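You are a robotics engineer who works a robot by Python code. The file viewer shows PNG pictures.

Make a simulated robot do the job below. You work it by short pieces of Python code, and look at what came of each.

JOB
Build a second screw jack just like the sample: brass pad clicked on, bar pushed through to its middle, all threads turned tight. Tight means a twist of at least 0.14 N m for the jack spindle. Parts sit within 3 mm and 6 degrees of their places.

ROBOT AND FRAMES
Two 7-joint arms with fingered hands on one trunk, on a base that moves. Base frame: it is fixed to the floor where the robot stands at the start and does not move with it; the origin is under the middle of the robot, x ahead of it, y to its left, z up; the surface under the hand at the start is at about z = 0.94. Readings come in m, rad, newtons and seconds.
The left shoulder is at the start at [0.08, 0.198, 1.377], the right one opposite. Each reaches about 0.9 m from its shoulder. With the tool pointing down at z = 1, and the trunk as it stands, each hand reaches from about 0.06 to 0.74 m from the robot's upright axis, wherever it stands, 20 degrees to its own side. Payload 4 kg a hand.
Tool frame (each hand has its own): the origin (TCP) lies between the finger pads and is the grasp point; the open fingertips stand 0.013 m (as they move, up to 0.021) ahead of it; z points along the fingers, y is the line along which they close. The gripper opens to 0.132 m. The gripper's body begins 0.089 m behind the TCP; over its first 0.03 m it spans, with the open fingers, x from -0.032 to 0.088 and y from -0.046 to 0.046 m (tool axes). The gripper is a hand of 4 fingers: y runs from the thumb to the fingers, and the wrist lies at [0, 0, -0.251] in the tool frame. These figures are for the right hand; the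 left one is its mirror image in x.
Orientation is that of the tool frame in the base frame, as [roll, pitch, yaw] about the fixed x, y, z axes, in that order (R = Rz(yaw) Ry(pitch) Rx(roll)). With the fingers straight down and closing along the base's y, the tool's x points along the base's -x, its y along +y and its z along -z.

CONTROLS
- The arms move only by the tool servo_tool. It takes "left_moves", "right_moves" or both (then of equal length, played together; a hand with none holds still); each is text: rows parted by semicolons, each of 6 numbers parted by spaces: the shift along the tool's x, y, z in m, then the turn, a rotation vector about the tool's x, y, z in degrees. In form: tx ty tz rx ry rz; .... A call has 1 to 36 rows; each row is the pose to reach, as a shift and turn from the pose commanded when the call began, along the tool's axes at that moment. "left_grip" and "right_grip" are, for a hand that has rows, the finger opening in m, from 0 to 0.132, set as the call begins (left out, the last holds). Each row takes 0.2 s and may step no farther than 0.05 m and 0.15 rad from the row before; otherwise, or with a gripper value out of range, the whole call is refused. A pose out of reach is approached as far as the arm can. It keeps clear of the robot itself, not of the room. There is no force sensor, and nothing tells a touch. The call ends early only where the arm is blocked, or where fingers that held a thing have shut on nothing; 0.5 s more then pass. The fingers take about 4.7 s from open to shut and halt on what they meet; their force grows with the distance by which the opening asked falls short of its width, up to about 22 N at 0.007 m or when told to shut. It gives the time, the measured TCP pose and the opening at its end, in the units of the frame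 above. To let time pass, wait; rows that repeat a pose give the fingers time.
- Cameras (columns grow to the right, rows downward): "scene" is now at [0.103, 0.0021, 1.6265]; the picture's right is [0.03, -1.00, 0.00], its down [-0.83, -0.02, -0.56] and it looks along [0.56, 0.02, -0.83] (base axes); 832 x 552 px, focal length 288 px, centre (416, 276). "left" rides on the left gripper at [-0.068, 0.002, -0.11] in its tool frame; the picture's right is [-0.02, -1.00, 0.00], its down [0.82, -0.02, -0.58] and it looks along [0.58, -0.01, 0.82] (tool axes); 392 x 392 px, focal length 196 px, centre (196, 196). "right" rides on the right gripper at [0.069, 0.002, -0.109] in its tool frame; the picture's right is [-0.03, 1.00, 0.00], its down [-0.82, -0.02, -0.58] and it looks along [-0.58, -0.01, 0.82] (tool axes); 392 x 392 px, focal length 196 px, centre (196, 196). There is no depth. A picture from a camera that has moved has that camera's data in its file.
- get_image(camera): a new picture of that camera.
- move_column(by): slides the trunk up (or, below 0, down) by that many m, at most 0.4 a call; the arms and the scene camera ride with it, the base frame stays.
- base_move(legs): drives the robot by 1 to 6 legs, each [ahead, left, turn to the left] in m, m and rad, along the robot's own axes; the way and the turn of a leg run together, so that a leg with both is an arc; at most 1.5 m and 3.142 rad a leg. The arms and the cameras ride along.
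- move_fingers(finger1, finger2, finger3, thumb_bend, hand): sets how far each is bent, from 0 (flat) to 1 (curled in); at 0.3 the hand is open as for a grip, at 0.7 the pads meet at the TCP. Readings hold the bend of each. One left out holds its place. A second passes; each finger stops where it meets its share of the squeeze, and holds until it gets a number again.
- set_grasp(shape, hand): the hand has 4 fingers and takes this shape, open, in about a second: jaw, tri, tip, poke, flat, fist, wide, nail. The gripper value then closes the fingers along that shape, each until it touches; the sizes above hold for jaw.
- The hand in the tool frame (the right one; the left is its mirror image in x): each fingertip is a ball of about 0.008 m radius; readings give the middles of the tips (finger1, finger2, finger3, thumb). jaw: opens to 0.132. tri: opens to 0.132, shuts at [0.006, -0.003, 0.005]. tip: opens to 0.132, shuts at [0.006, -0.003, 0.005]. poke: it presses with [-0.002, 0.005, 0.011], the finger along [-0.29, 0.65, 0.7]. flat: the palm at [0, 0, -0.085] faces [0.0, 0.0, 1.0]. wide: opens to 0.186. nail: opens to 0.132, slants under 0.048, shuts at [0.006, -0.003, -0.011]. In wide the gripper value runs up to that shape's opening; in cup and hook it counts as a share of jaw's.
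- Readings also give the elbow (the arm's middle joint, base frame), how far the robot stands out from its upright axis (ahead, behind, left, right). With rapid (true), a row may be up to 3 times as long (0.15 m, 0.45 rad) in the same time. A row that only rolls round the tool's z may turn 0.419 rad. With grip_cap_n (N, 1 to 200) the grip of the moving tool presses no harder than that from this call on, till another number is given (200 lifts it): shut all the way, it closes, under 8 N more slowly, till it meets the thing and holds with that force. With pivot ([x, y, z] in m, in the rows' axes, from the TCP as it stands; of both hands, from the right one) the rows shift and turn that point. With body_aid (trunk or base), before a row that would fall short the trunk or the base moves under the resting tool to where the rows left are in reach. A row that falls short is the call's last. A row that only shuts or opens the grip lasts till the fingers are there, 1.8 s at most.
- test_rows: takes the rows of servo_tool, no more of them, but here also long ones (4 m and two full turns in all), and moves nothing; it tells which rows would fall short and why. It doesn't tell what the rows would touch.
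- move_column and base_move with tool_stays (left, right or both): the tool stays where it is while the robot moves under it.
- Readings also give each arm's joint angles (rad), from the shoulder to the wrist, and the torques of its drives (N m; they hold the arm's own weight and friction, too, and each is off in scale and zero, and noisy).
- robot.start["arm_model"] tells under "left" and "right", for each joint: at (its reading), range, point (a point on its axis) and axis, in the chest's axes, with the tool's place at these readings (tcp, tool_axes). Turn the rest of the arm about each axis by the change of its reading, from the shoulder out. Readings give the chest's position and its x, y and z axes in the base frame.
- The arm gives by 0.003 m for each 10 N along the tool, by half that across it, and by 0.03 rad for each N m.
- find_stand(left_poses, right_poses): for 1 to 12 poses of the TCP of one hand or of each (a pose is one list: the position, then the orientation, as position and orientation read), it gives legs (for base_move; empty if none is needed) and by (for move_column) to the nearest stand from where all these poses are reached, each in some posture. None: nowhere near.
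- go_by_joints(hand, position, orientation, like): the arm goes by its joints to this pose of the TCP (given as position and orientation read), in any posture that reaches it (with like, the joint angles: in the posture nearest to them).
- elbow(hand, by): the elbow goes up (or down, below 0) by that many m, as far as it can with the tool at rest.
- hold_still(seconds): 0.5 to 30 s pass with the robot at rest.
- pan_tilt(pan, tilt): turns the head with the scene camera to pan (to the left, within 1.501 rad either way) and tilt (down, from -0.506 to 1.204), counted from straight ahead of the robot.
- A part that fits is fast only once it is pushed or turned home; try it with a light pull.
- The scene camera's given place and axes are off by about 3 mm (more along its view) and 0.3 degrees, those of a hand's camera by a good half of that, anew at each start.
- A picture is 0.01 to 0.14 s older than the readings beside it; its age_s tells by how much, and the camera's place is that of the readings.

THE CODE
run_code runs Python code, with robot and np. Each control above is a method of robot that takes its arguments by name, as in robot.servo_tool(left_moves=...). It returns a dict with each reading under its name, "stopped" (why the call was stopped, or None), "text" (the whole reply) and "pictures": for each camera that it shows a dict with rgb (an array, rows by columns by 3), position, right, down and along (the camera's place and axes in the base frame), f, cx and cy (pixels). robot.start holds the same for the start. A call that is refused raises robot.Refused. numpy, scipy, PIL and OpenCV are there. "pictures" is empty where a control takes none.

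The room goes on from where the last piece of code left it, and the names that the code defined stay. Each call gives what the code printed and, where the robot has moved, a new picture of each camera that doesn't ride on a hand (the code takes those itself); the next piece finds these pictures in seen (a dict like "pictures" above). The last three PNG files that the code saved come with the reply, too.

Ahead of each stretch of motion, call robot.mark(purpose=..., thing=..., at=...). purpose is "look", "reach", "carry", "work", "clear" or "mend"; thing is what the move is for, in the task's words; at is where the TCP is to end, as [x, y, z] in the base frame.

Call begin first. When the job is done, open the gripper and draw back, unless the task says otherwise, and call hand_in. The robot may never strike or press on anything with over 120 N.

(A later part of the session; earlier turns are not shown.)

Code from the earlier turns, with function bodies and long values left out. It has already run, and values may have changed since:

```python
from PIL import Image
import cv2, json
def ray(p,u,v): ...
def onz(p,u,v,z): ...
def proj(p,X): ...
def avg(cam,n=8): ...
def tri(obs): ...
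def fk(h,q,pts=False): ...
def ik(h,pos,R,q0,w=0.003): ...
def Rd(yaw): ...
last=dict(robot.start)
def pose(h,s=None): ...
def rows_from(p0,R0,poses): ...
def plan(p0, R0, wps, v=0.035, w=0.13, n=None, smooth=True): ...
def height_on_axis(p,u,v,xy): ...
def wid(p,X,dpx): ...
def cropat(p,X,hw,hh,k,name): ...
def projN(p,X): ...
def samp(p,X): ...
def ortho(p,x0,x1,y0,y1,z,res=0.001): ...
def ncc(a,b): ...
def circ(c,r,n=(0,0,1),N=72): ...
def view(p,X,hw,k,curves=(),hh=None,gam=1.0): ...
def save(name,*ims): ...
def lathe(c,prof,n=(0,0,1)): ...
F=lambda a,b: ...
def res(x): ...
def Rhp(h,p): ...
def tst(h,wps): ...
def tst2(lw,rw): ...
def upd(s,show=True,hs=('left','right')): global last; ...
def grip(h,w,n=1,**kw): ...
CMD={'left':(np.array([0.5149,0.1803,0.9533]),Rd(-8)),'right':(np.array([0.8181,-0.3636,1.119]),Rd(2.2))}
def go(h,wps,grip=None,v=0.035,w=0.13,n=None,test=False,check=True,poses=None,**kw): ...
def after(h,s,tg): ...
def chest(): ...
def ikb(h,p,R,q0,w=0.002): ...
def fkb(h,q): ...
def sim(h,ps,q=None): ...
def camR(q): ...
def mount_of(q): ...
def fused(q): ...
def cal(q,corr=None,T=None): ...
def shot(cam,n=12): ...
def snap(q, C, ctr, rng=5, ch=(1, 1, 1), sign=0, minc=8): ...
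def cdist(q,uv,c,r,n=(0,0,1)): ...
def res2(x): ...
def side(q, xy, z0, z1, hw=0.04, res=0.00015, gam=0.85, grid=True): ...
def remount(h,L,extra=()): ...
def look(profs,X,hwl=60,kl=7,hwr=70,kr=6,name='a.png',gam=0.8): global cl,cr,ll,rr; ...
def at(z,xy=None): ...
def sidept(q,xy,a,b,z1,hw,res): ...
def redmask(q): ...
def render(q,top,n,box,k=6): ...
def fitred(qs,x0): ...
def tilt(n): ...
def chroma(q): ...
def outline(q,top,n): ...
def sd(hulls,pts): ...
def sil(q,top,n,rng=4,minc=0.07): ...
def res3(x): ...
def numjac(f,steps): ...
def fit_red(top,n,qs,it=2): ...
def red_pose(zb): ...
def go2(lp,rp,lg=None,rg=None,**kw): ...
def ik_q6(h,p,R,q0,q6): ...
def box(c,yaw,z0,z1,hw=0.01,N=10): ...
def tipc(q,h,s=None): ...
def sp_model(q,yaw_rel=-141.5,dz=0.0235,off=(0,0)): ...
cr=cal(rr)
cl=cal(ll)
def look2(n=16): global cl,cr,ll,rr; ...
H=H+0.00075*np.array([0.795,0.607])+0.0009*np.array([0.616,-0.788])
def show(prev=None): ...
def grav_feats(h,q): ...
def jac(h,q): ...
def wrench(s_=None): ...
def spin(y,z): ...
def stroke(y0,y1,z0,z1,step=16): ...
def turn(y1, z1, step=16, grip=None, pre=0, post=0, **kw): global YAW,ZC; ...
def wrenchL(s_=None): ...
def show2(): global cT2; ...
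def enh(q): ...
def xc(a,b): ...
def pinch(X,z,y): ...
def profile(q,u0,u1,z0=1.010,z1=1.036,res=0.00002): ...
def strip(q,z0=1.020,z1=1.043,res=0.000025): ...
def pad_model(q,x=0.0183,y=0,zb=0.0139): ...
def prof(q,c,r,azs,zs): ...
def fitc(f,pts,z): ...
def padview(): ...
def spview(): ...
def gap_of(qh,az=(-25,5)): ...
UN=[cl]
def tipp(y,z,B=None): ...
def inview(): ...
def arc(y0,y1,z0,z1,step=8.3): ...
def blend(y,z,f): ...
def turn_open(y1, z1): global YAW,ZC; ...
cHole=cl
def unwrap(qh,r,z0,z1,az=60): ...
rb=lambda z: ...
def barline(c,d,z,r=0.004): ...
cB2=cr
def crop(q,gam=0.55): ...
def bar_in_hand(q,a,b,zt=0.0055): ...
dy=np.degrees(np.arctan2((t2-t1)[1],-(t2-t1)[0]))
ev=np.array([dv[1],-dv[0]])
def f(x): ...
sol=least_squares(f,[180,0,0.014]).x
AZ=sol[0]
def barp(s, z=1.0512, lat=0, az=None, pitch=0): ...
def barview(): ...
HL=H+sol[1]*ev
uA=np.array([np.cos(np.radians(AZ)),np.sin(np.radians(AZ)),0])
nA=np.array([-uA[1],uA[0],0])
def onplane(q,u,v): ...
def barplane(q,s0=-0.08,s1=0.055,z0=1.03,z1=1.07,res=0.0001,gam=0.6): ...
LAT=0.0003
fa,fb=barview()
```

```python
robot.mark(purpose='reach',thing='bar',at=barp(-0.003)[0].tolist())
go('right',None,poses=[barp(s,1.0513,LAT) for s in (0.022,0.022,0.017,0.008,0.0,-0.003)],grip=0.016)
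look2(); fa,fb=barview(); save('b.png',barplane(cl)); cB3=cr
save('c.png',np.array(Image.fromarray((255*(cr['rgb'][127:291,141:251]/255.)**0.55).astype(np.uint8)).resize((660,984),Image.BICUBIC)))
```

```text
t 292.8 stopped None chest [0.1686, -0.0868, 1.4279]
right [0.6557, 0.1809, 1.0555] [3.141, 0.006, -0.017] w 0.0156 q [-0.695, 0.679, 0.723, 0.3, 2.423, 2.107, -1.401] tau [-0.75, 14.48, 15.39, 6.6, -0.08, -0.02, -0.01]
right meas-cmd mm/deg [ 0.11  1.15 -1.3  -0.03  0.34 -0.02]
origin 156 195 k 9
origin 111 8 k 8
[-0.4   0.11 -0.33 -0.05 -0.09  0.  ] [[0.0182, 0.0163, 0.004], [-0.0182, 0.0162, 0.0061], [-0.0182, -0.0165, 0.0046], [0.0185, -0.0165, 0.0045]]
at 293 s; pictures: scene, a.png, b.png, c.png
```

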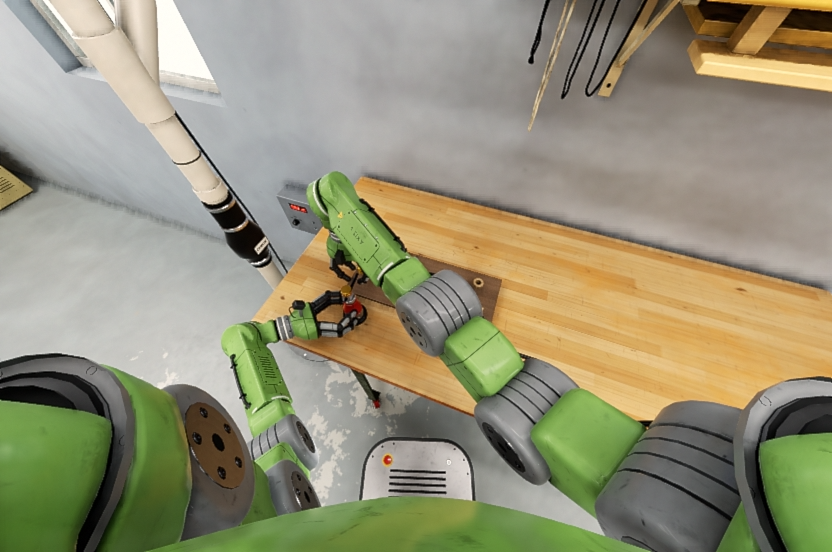

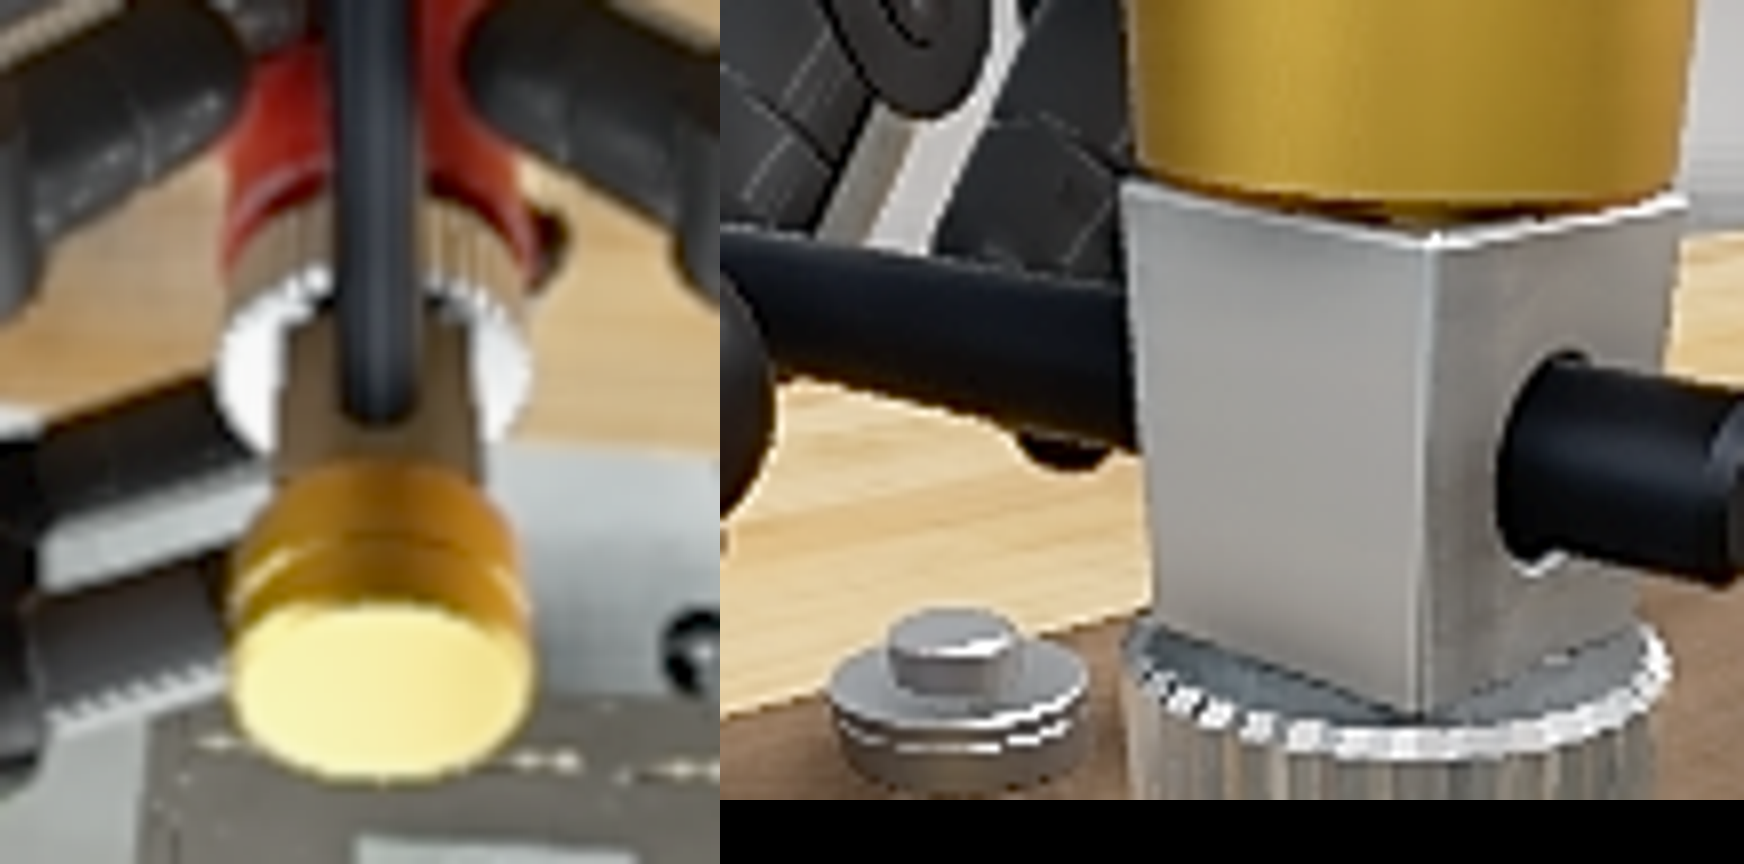

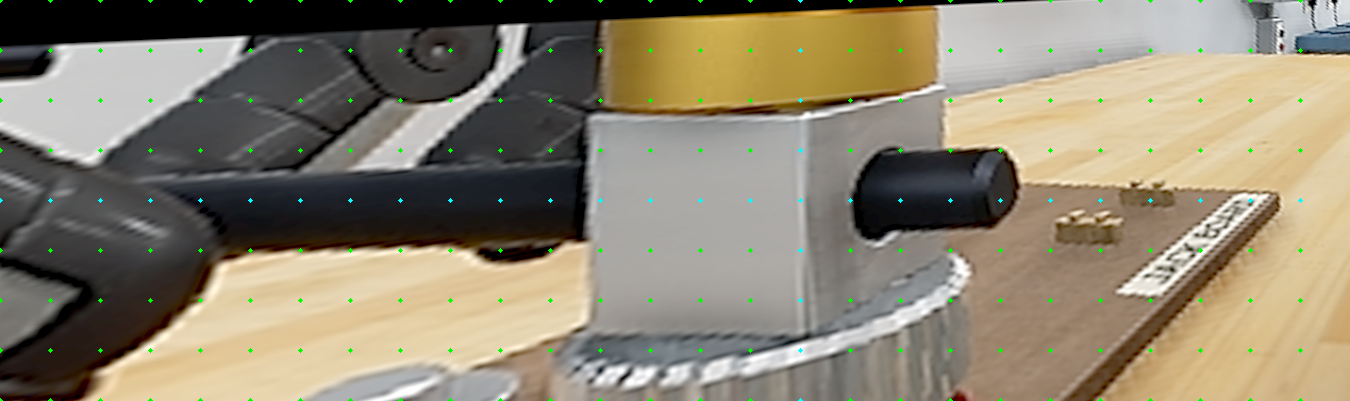

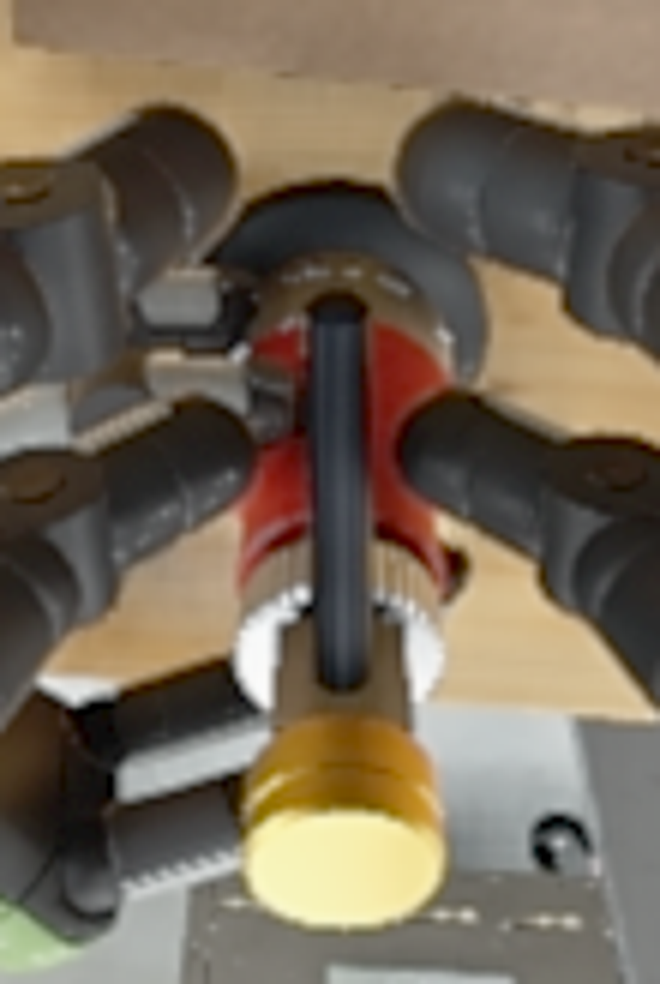

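```python
re_=onz(cB3,141+337/6,127+306/6,1.0487); mo=onz(cB3,141+343/6,127+668/6,1.0508); print('rear out',np.linalg.norm(re_-mo))
LAT=0.0012
robot.mark(purpose='work',thing='bar',at=barp(0.020)[0].tolist())
ps=[barp(-0.003,1.0500,LAT)]*4+[barp(s,1.0500+0.0011*(s+0.003)/0.023,LAT-0.0005*(s+0.003)/0.023) for s in (0.0,0.005,0.011,0.017,0.020)]
go('right',None,poses=ps,grip=0.0)
look2(24); fa,fb=barview(); save('b.png',barplane(cl)); cB4=cr
save('c.png',np.array(Image.fromarray((255*(cr['rgb'][127:291,141:251]/255.)**0.55).astype(np.uint8)).resize((660,984),Image.BICUBIC)))
```

```text
rear out 0.05879509534026213
t 295.1 stopped None chest [0.169, -0.0868, 1.4279]
right [0.6328, 0.1791, 1.0561] [3.141, -0.002, -0.016] w 0.0015 q [-0.726, 0.565, 0.834, 0.337, 2.391, 2.157, -1.4] tau [-2.06, 14.95, 15.95, 6.75, 0.43, 0.64, 0.0]
right meas-cmd mm/deg [ 0.21 -0.64 -0.5  -0.04 -0.11  0.04]
origin 156 195 k 9
origin 111 8 k 8
[-3.43 -0.22  2.38 -0.07 -0.1  -0.01] [[0.018, 0.0059, 0.0055], [-0.0185, 0.0095, 0.0047], [-0.0187, -0.0099, 0.0046], [0.019, -0.0067, 0.0043]]
at 295 s; pictures: scene, a.png, b.png, c.png
```

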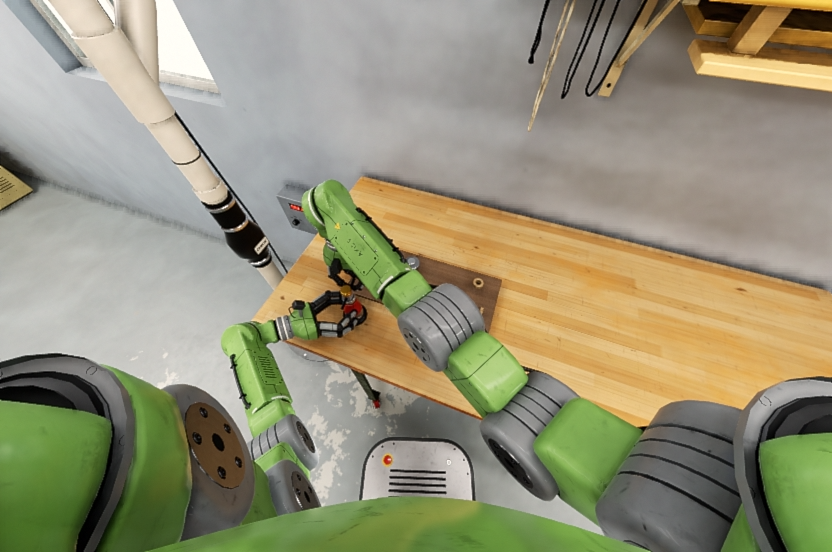

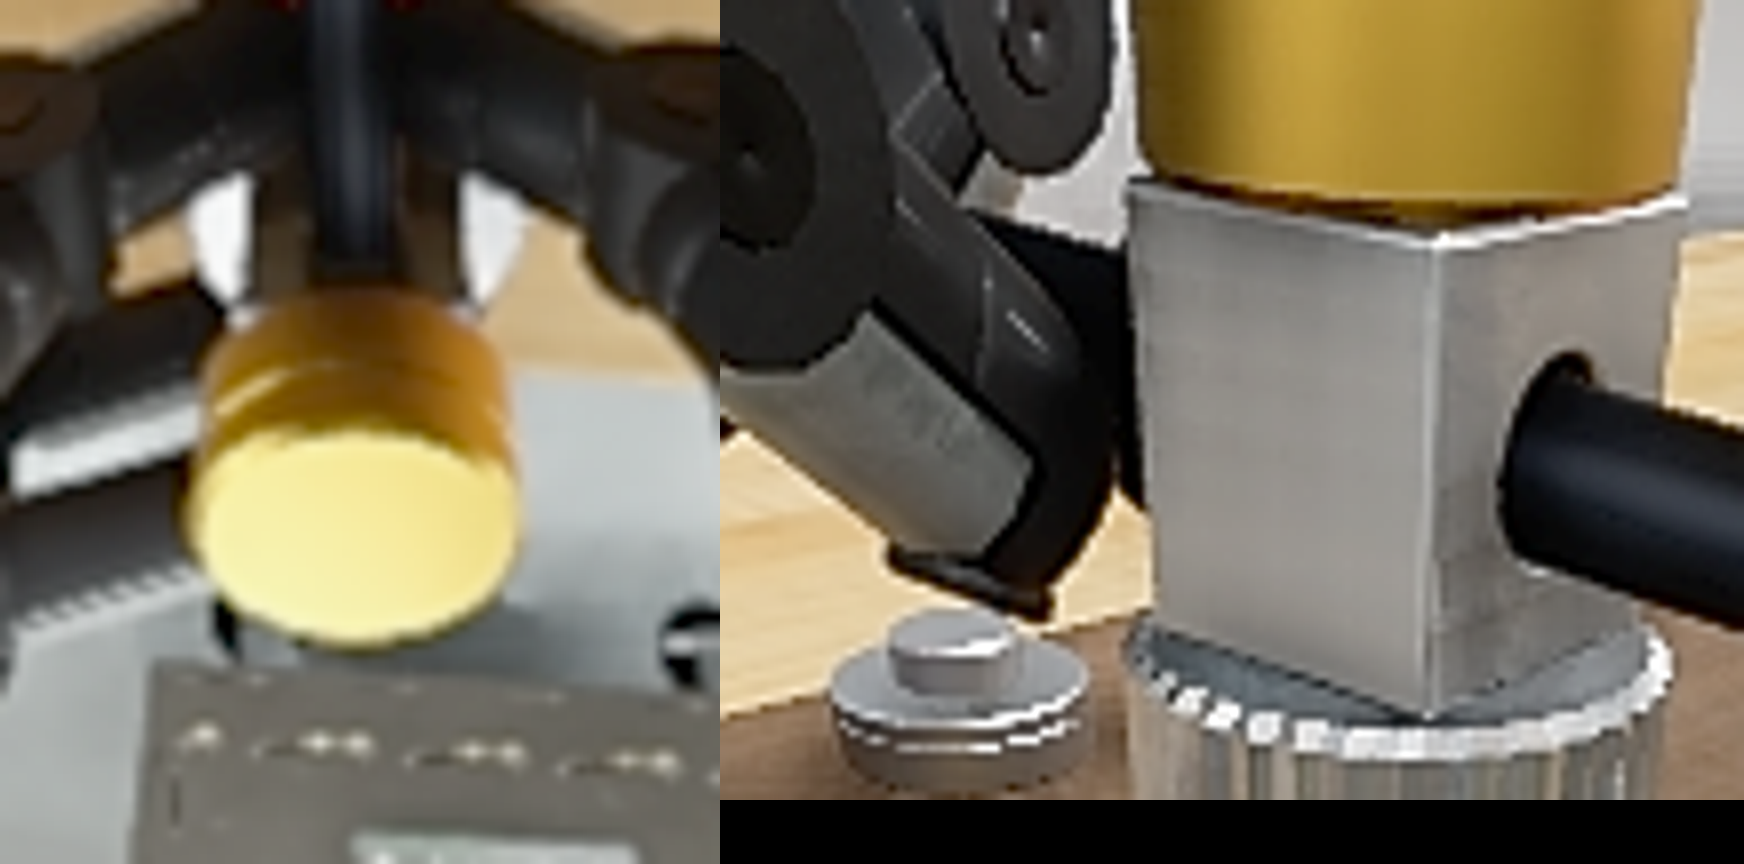

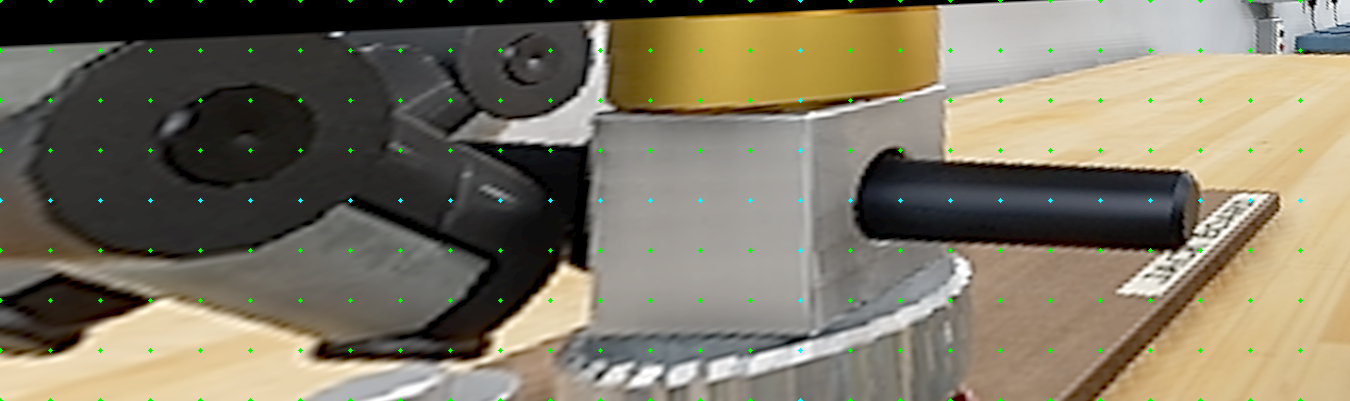

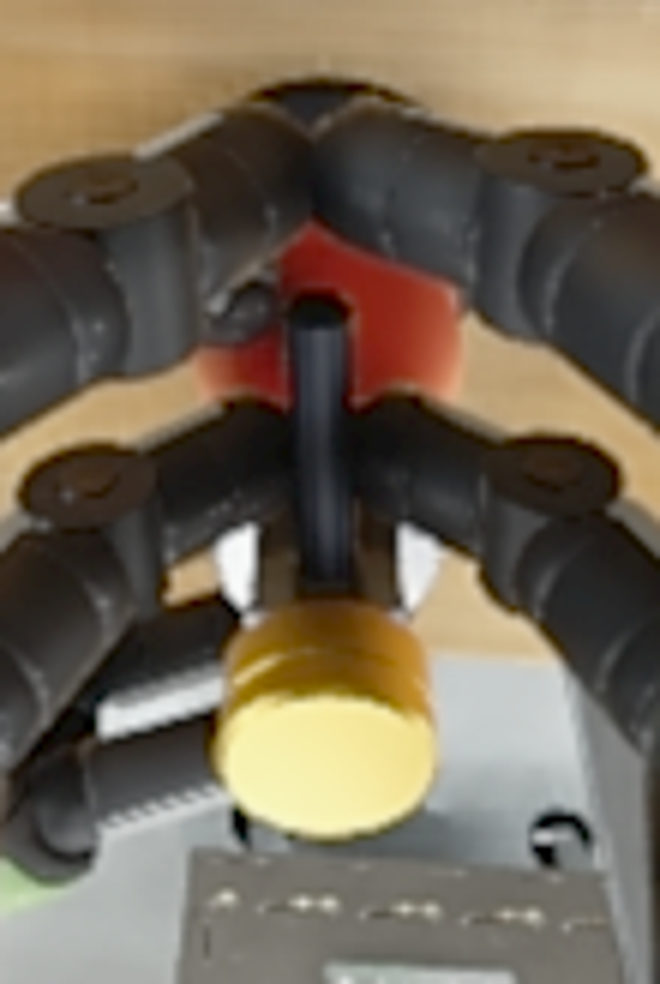

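```python
go('right',None,poses=[barp(0.0203,1.0499,0.0006),barp(0.022,1.0496,0.0006),barp(0.0232,1.0496,0.0006)])
look2(24); fa,fb=barview(); save('b.png',barplane(cl)); cB4=cr
save('c.png',np.array(Image.fromarray((255*(cr['rgb'][127:291,141:251]/255.)**0.55).astype(np.uint8)).resize((660,984),Image.BICUBIC)))
```

```text
t 296.2 stopped None chest [0.1686, -0.0868, 1.4279]
right [0.631, 0.1802, 1.0539] [3.141, 0.0, -0.016] w 0.0016 q [-0.73, 0.555, 0.843, 0.34, 2.388, 2.161, -1.398] tau [-0.45, 14.93, 15.53, 6.0, 0.18, 0.19, 0.01]
right meas-cmd mm/deg [ 1.61  0.3  -1.2  -0.03  0.    0.04]
origin 156 195 k 9
origin 111 8 k 8
[-0.89  0.04  0.31  0.    0.04 -0.02] [[0.018, 0.0059, 0.0055], [-0.0185, 0.0095, 0.0047], [-0.0173, -0.0094, 0.0052], [0.019, -0.0067, 0.0043]]
at 296 s; pictures: scene, a.png, b.png, c.png
```

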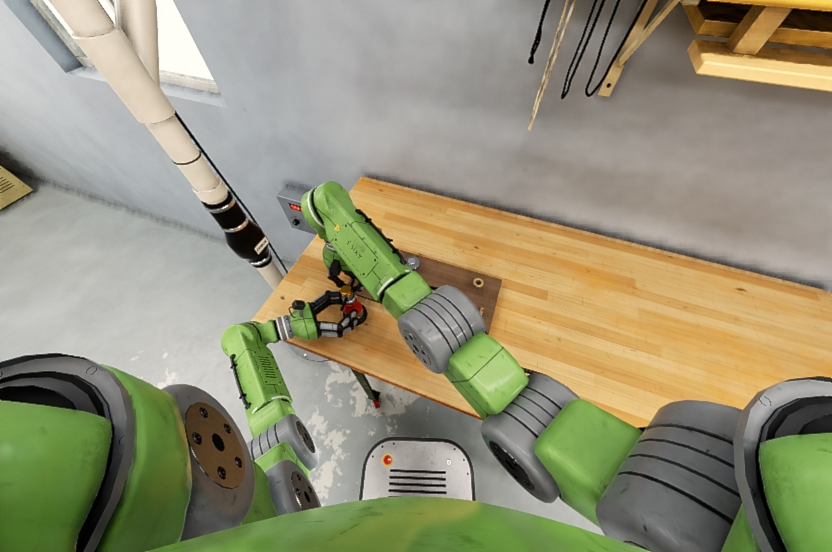

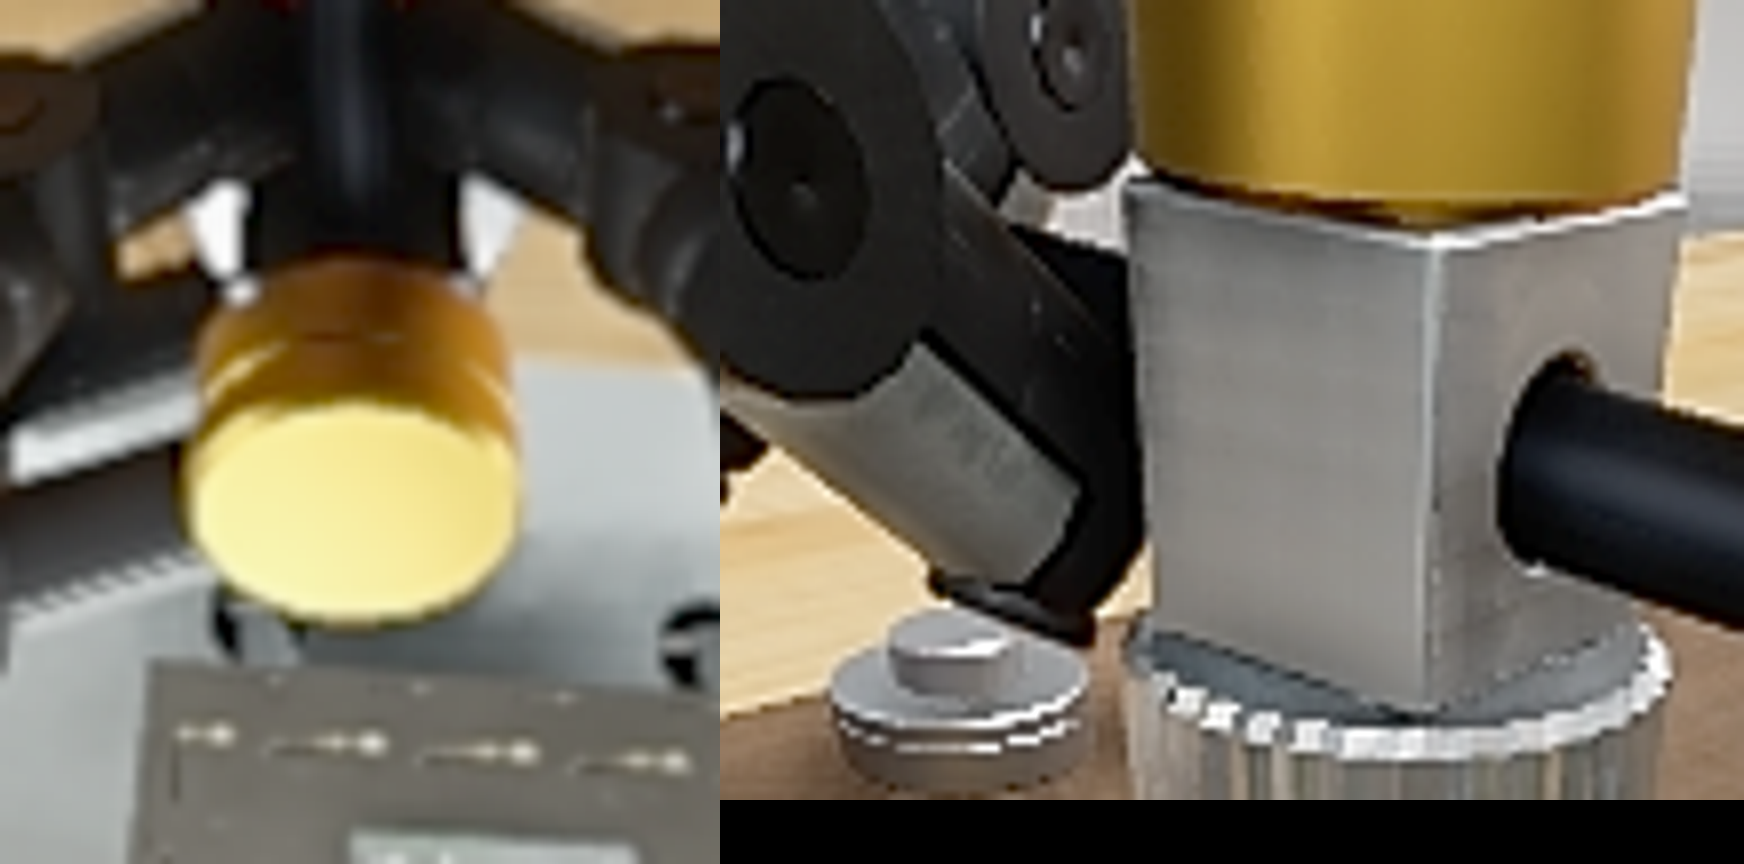

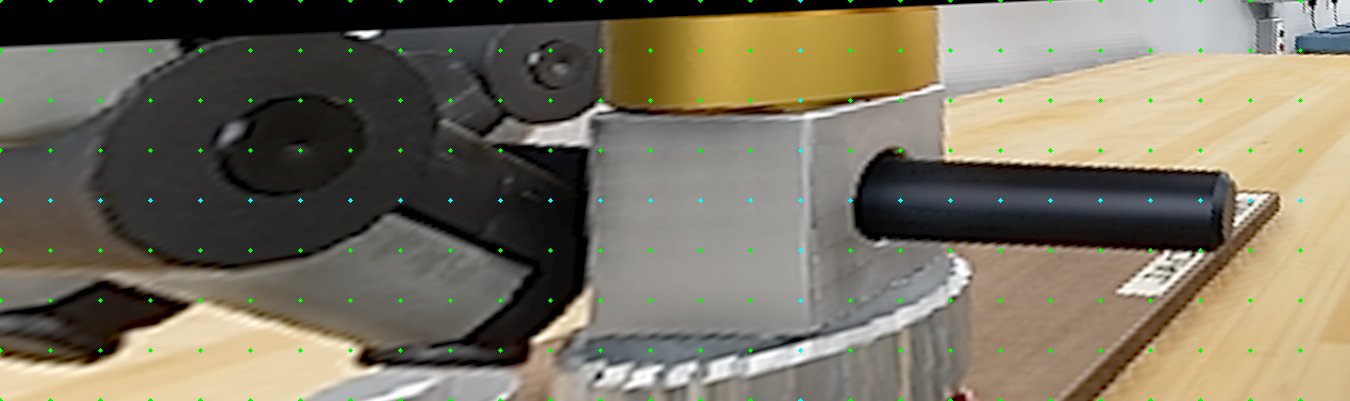

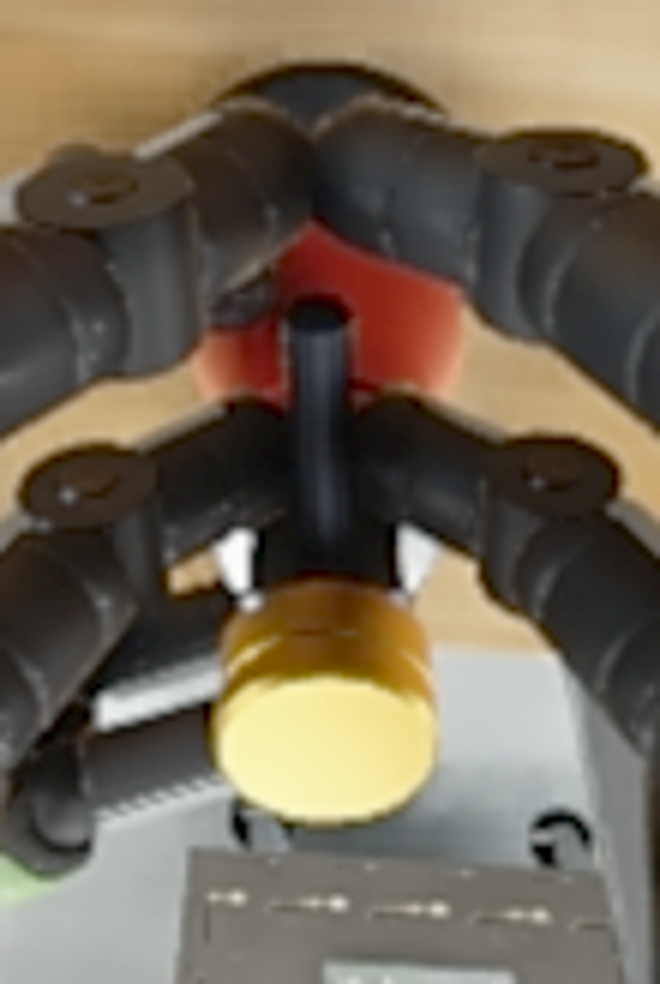

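```python
AXS=np.array([0.5888,0.1808]); OFF=np.array([0,0.0001,0.])
robot.mark(purpose='reach',thing='bar',at=at(1.057,AXS).tolist())
p0,R0=CMD['right']; YAW=AZ-dy
pe=spin(YAW,1.0570)[0]
ps=[(p0+[-0.0004,0,0],R0)]*2+[(p0+[-0.0006,0,0.001],R0)]+[(p0+[0,0,0.0019]+(pe-p0-[0,0,0.0019])*f,R0) for f in (0.04,0.12,0.3,0.55,0.8,0.95,1)]
go('right',None,poses=ps,grip=0.032,grip_cap_n=12)
ZC=1.0570
look2(24); p,R=cr['tcp']
a,fa=view(cr,p,60,6,lathe(at(1.0605,p),[(0.013,0.0005),(0.013,0.0128),(0.0155,-0.02)]),hh=80,gam=0.6)
save('a.png',a); save('b.png',barplane(cl)); print(wrench()); cB5=cr
```

```text
t 299.3 stopped None chest [0.1695, -0.0864, 1.4291]
right [0.5913, 0.1816, 1.056] [3.141, 0.0, -0.018] w 0.0323 q [-0.789, 0.412, 0.983, 0.389, 2.342, 2.236, -1.386] tau [-0.03, 13.24, 14.94, 6.06, -0.07, -0.02, -0.06]
right meas-cmd mm/deg [ 2.5   0.9  -1.   -0.03  0.   -0.08]
origin 134 106 k 6
[-0.02 -0.44 -0.59  0.    0.02  0.05]
at 299 s; pictures: scene, a.png, b.png
```

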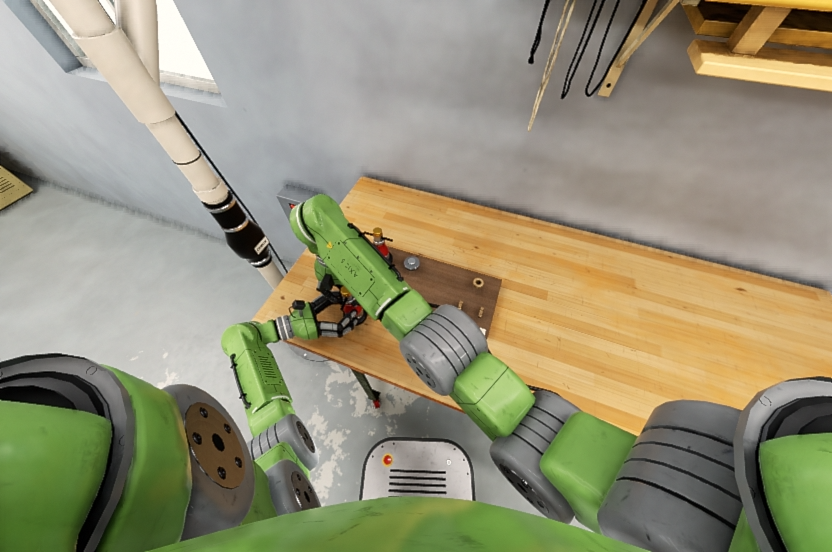

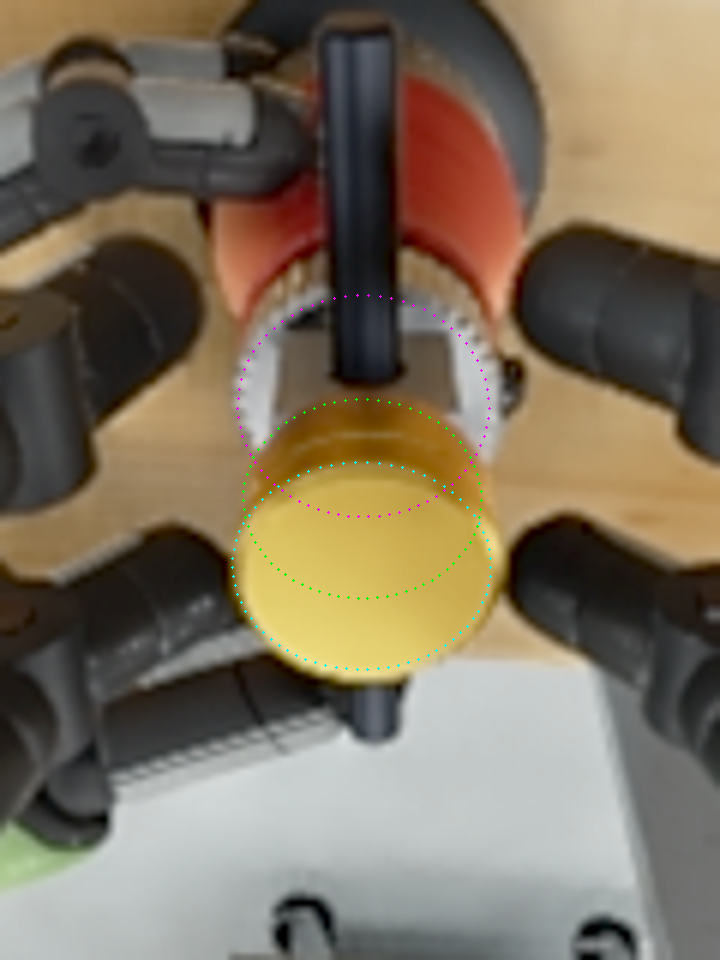

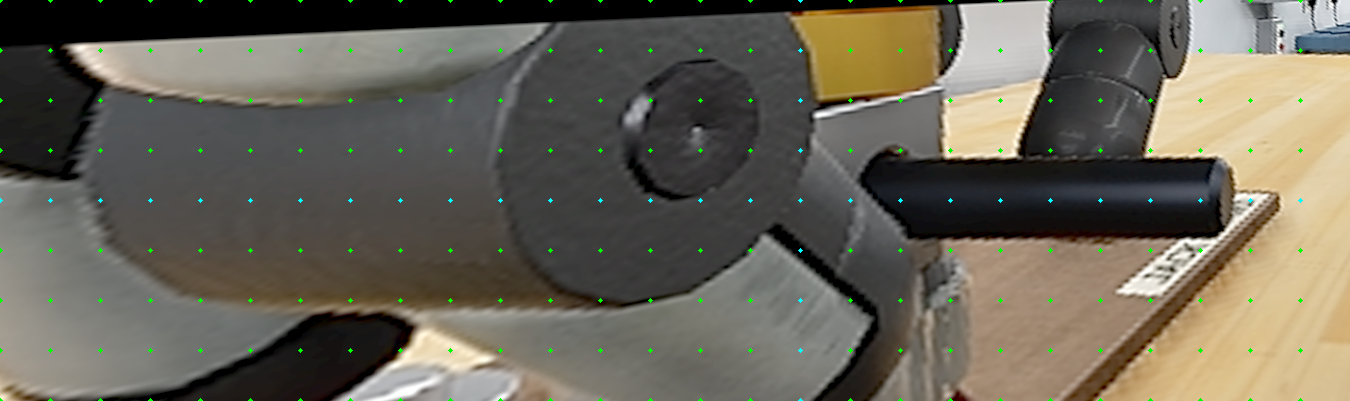

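```python
b1=onz(*fa(358,24),1.0508); b2=onz(*fa(375,733),1.0508); pc=fitc(fa,[(231,570),(260,640),(368,683),(470,645),(505,565)],1.0738)
print(b1,b2,np.linalg.norm(b1-b2),(b1+b2)/2,pc,p)
AXS=AXS+np.array([-0.0003,-0.0005])
robot.mark(purpose='work',thing='jack spindle',at=at(1.053,AXS).tolist())
ZC=1.0568
turn(139,ZC-0.0002,step=10,grip=0.0,pre=6)
print(last['right_fingertips'])
look2(); TG=[cHole,cl]; c1_=cr
if abs(last['right_joint torques'][6])<0.22:
    turn(38,ZC-0.0006,step=14); print(last['right_fingertips'])
    look2(); TG.append(cl)
save('b.png',*[side(x,H,1.005,1.072,0.028,0.0001,0.6) for x in TG])
def crop2(q,gam=0.6): return np.array(Image.fromarray((255*(q['rgb'][100:260,134:254]/255.)**gam).astype(np.uint8)).resize((600,800),Image.BICUBIC))
save('a.png',crop2(c1_),crop2(cr))
```

```text
[0.63701194 0.17914055 1.0508    ] [0.54530085 0.18132836 1.0508    ] 0.09173717960185862 [0.59115639 0.18023446 1.0508    ] [0.58930854 0.18030466 0.01377838] [0.58996003 0.18088668 1.05661245]
t 303.4 stopped None chest [0.1699, -0.086, 1.4291]
right [0.5909, 0.1801, 1.0562] [3.134, 0.0, -0.716] w 0.0036 q [-0.789, 0.422, 0.885, 0.518, 2.29, 2.316, -0.74] tau [-0.61, 13.2, 14.98, 6.07, 0.26, 0.56, -0.01]
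right meas-cmd mm/deg [ 2.47 -0.12 -0.4  -0.33  0.29 -0.02]
wrench [-2.36 -1.47  0.85  0.02  0.05 -0.01]
[[0.018, 0.0096, 0.0049], [-0.0179, 0.0083, 0.0042], [-0.0181, -0.0107, 0.0056], [0.0194, -0.0094, 0.0047]]
t 305.7 stopped None chest [0.1685, -0.0863, 1.4274]
right [0.5911, 0.1804, 1.0541] [3.139, -0.001, -2.482] w 0.0042 q [-0.787, 0.49, 0.599, 0.84, 2.162, 2.496, 0.899] tau [-1.26, 12.51, 14.65, 5.78, 0.48, 0.98, 0.05]
right meas-cmd mm/deg [ 2.66  0.02 -1.9   0.08  0.14 -0.21]
wrench [-4.29 -2.39  1.23  0.01  0.01 -0.06]
[[0.0175, 0.009, 0.0049], [-0.0183, 0.0092, 0.0036], [-0.018, -0.0107, 0.0035], [0.0194, -0.0094, 0.0047]]
at 306 s; pictures: scene, b.png, a.png
```

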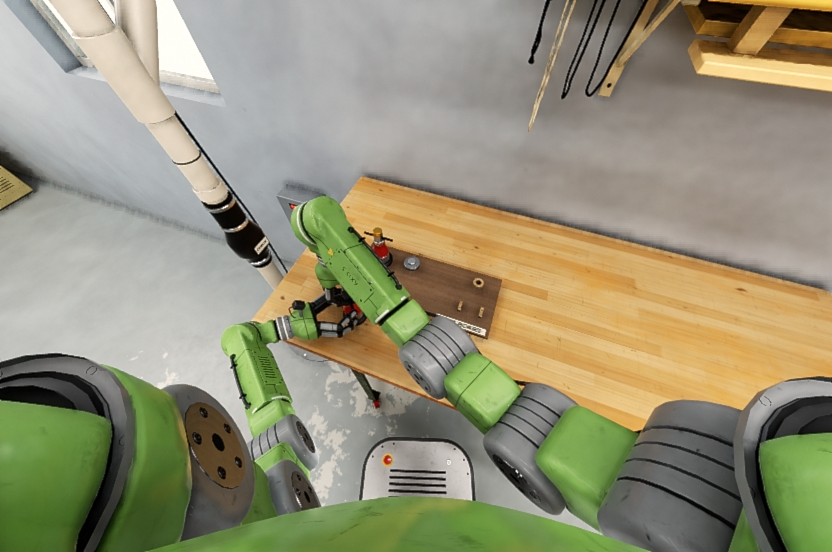

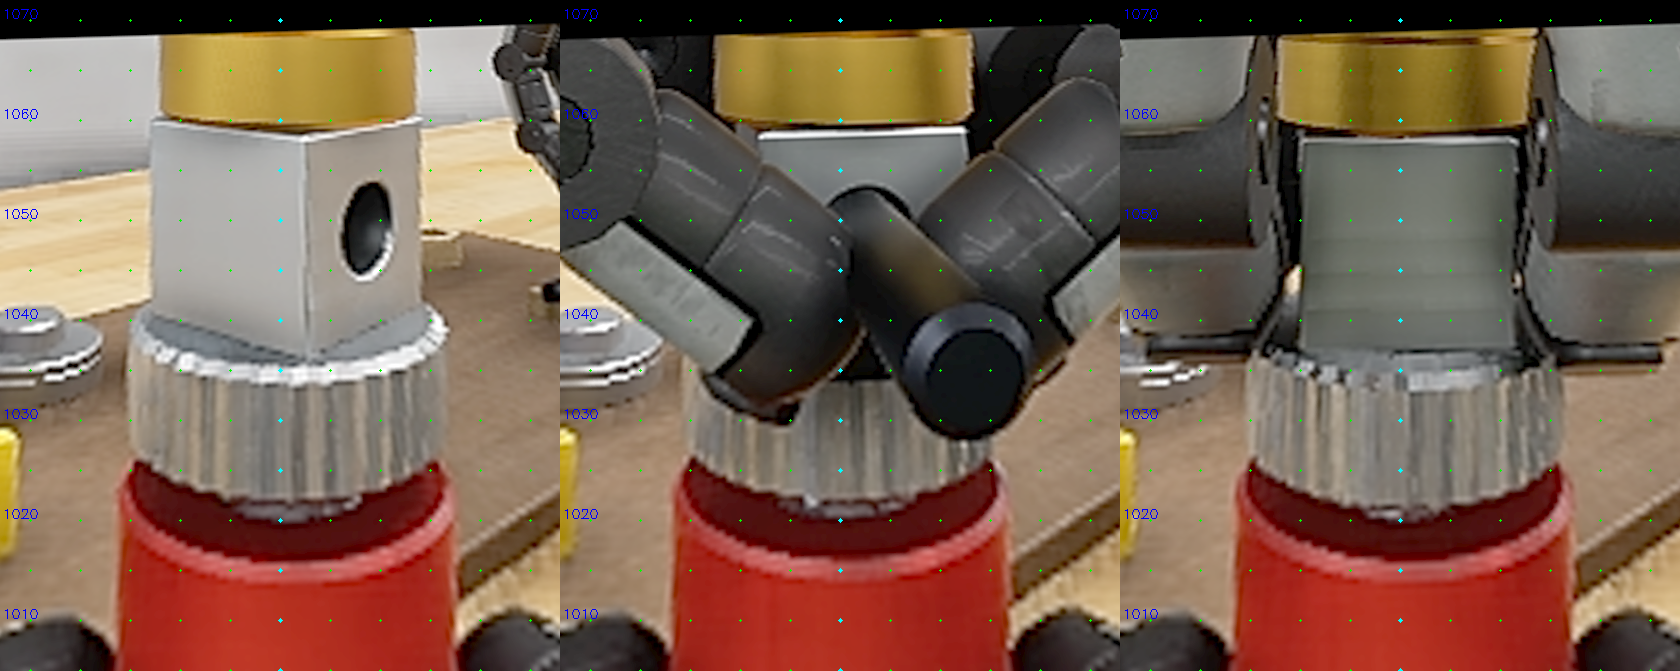

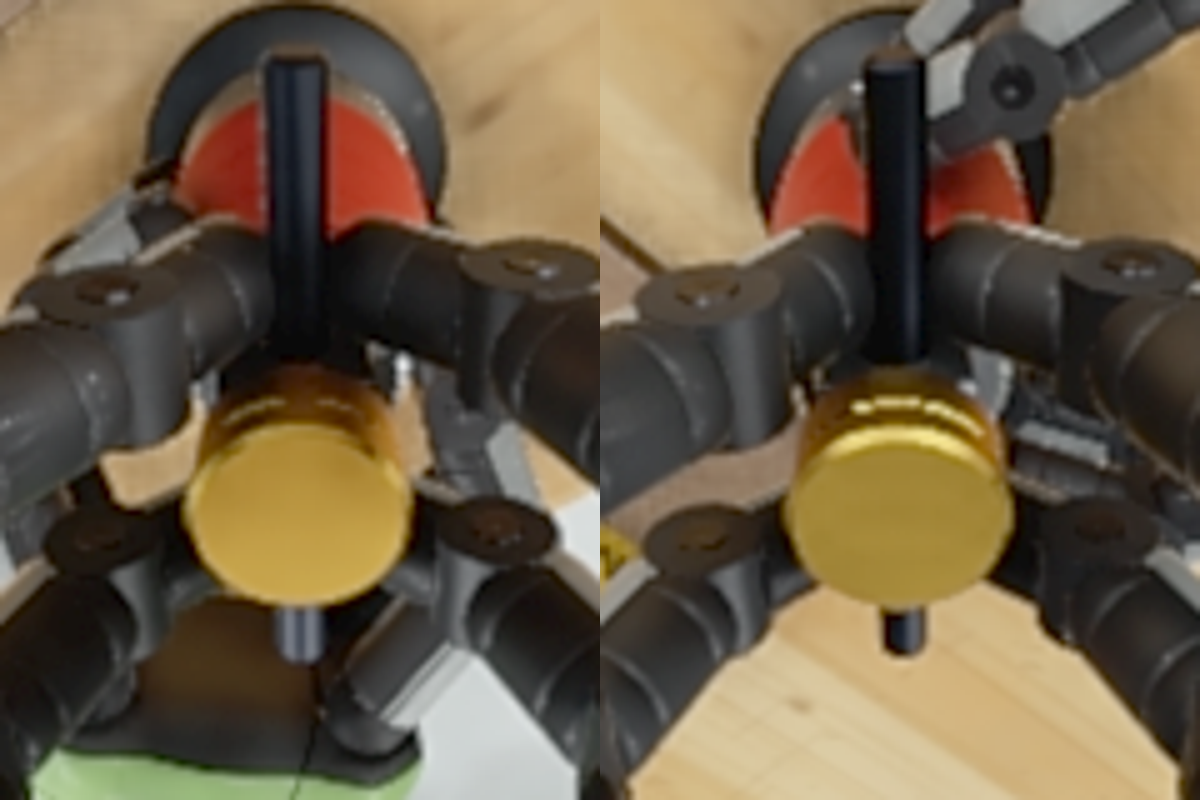

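```python
AXS=AXS+np.array([0.0007,0.0005])
turn(-82,ZC-0.0008,step=14); print(last['right_fingertips'])
look2(); TG.append(cl)
save('b.png',*[side(x,H,1.005,1.072,0.028,0.0001,0.6) for x in TG[-2:]+[UN[0]]])
save('a.png',crop2(cr))
print(robot.test_rows(right_moves='0 0 -0.02 0 0 0; 0 0 -0.02 0 0 -120; 0 0 -0.02 0 0 -240; 0 0 -0.02 0 0 -360; 0 0 0 0 0 -360')['text'])
```

```text
t 308.2 stopped None chest [0.1684, -0.0878, 1.4306]
right [0.5918, 0.1796, 1.0552] [3.137, -0.001, 1.701] w 0.0044 q [-0.791, 0.625, 0.246, 1.124, 2.037, 2.641, 2.88] tau [-2.58, 13.75, 14.43, 6.56, 0.89, 0.77, 0.0]
right meas-cmd mm/deg [ 2.5  -1.21 -0.    0.09 -0.25 -0.54]
wrench [-3.42  2.25  0.41  0.   -0.06 -0.01]
[[0.0179, 0.0098, 0.0044], [-0.0182, 0.0088, 0.0052], [-0.0183, -0.0089, 0.0035], [0.0194, -0.0094, 0.0047]]
every row is in reach
right fingertips at the last pose, as now bent (base frame): [[0.598, 0.2, 1.05], [0.602, 0.164, 1.05], [0.584, 0.162, 1.051], [0.579, 0.198, 1.05]]
at 308 s; pictures: scene, b.png, a.png
```

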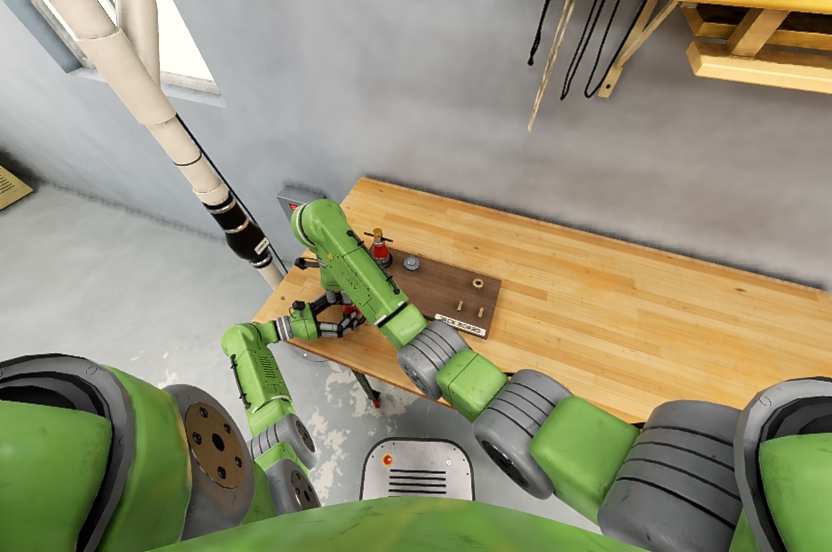

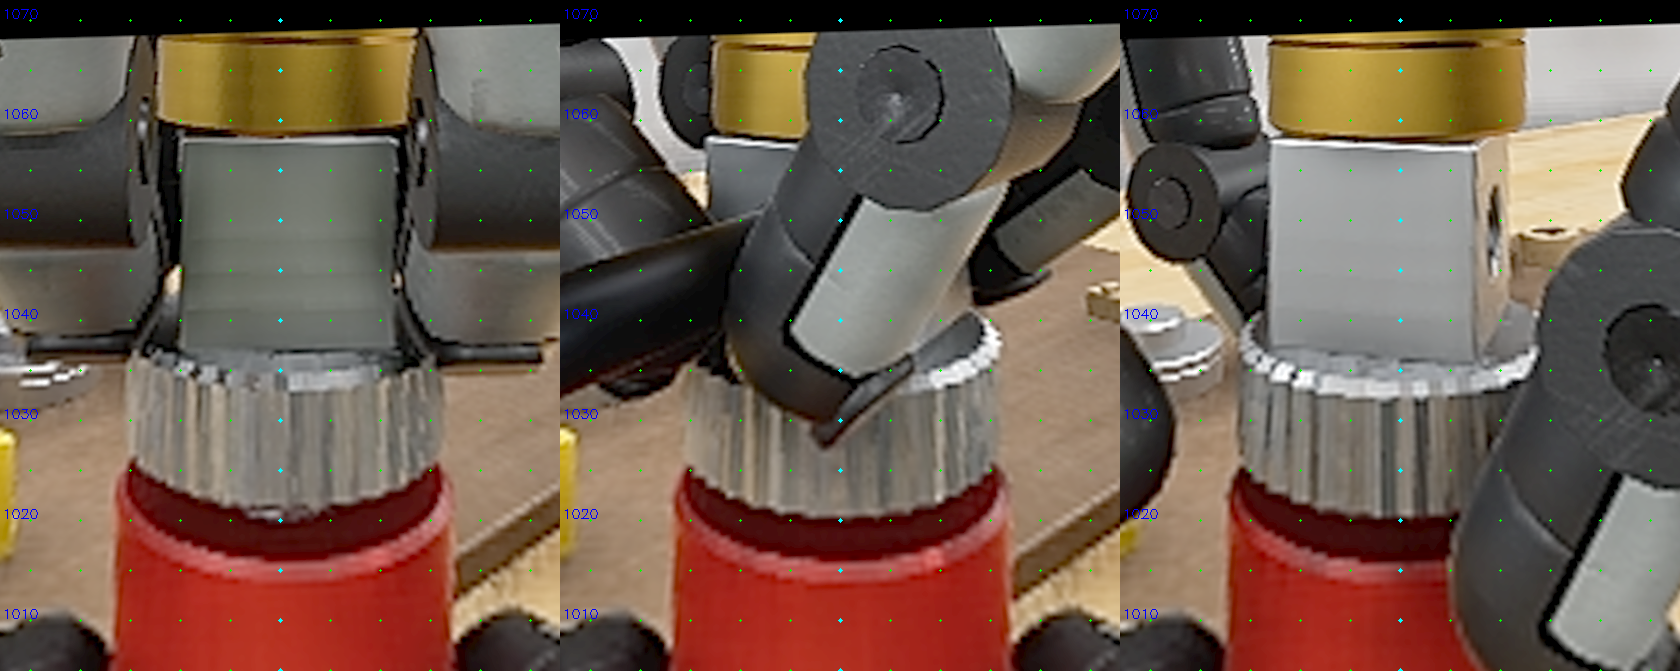

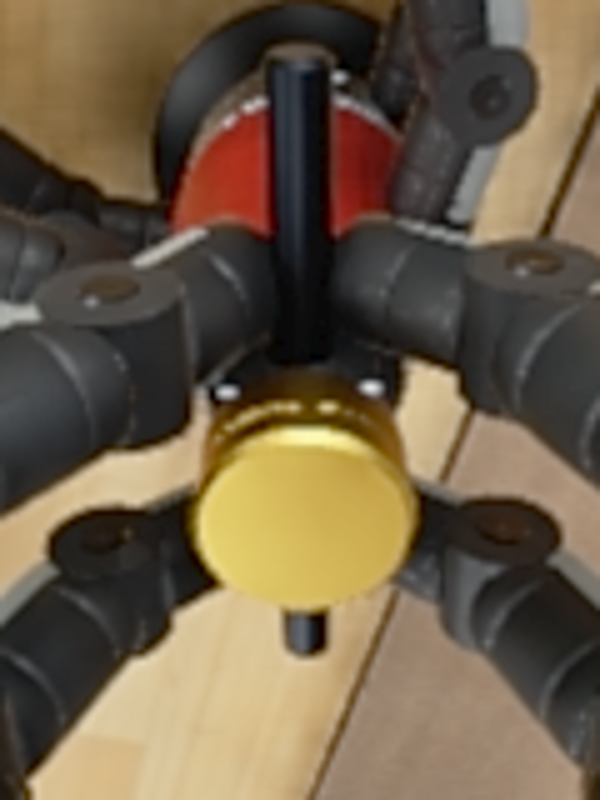

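```python
def seqturn(seq,grip=None,**kw):
    global YAW,ZC
    p0,R0=CMD['right']; rows=['%.5f %.5f %.5f 0 0 %.2f'%(*(R0.T@(spin(y,z)[0]-p0)),YAW-y) for y,z in seq]
    a={'right_moves':'; '.join(rows)}
    if grip is not None: a['right_grip']=grip
    s=upd(robot.servo_tool(**a,**kw),hs=('right',)); after('right',s,spin(*seq[-1]))
    if s['stopped'] or 'out of reach' in s['text']: raise RuntimeError('ended early')
    YAW,ZC=seq[-1]; print('wrench',wrench()); return s
def overbar(y1):
    y0,z0=YAW,ZC; n=int(np.ceil((y1-10-(y0+13))/22))
    return seqturn([(y0,z0),(y0,z0),(y0,z0+0.005),(y0+5,z0+0.014),(y0+13,z0+0.021)]+[(y,z0+0.021) for y in np.linspace(y0+13,y1-10,n+1)[1:]]+[(y1-2,z0+0.020)],grip=0.024)
AXS=AXS+np.array([0.0004,0]); ZG=ZC
overbar(278)
look2(); TG.append(cl)
save('a.png',crop2(cr),side(cl,H,1.005,1.072,0.028,0.0001,0.6))
```

```text
t 314.1 stopped None chest [0.1678, -0.0867, 1.434]
right [0.5909, 0.1806, 1.0749] [-3.14, 0.001, 1.675] w 0.0236 q [-0.789, 0.429, 1.145, 0.147, 2.405, 2.133, -3.016] tau [-0.19, 13.19, 15.24, 6.35, -0.1, 0.07, 0.03]
right meas-cmd mm/deg [ 1.2  -0.21 -0.3  -0.07  0.08 -0.03]
wrench [-0.17 -0.63  0.14 -0.02 -0.04 -0.04]
at 314 s; pictures: scene, a.png
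```

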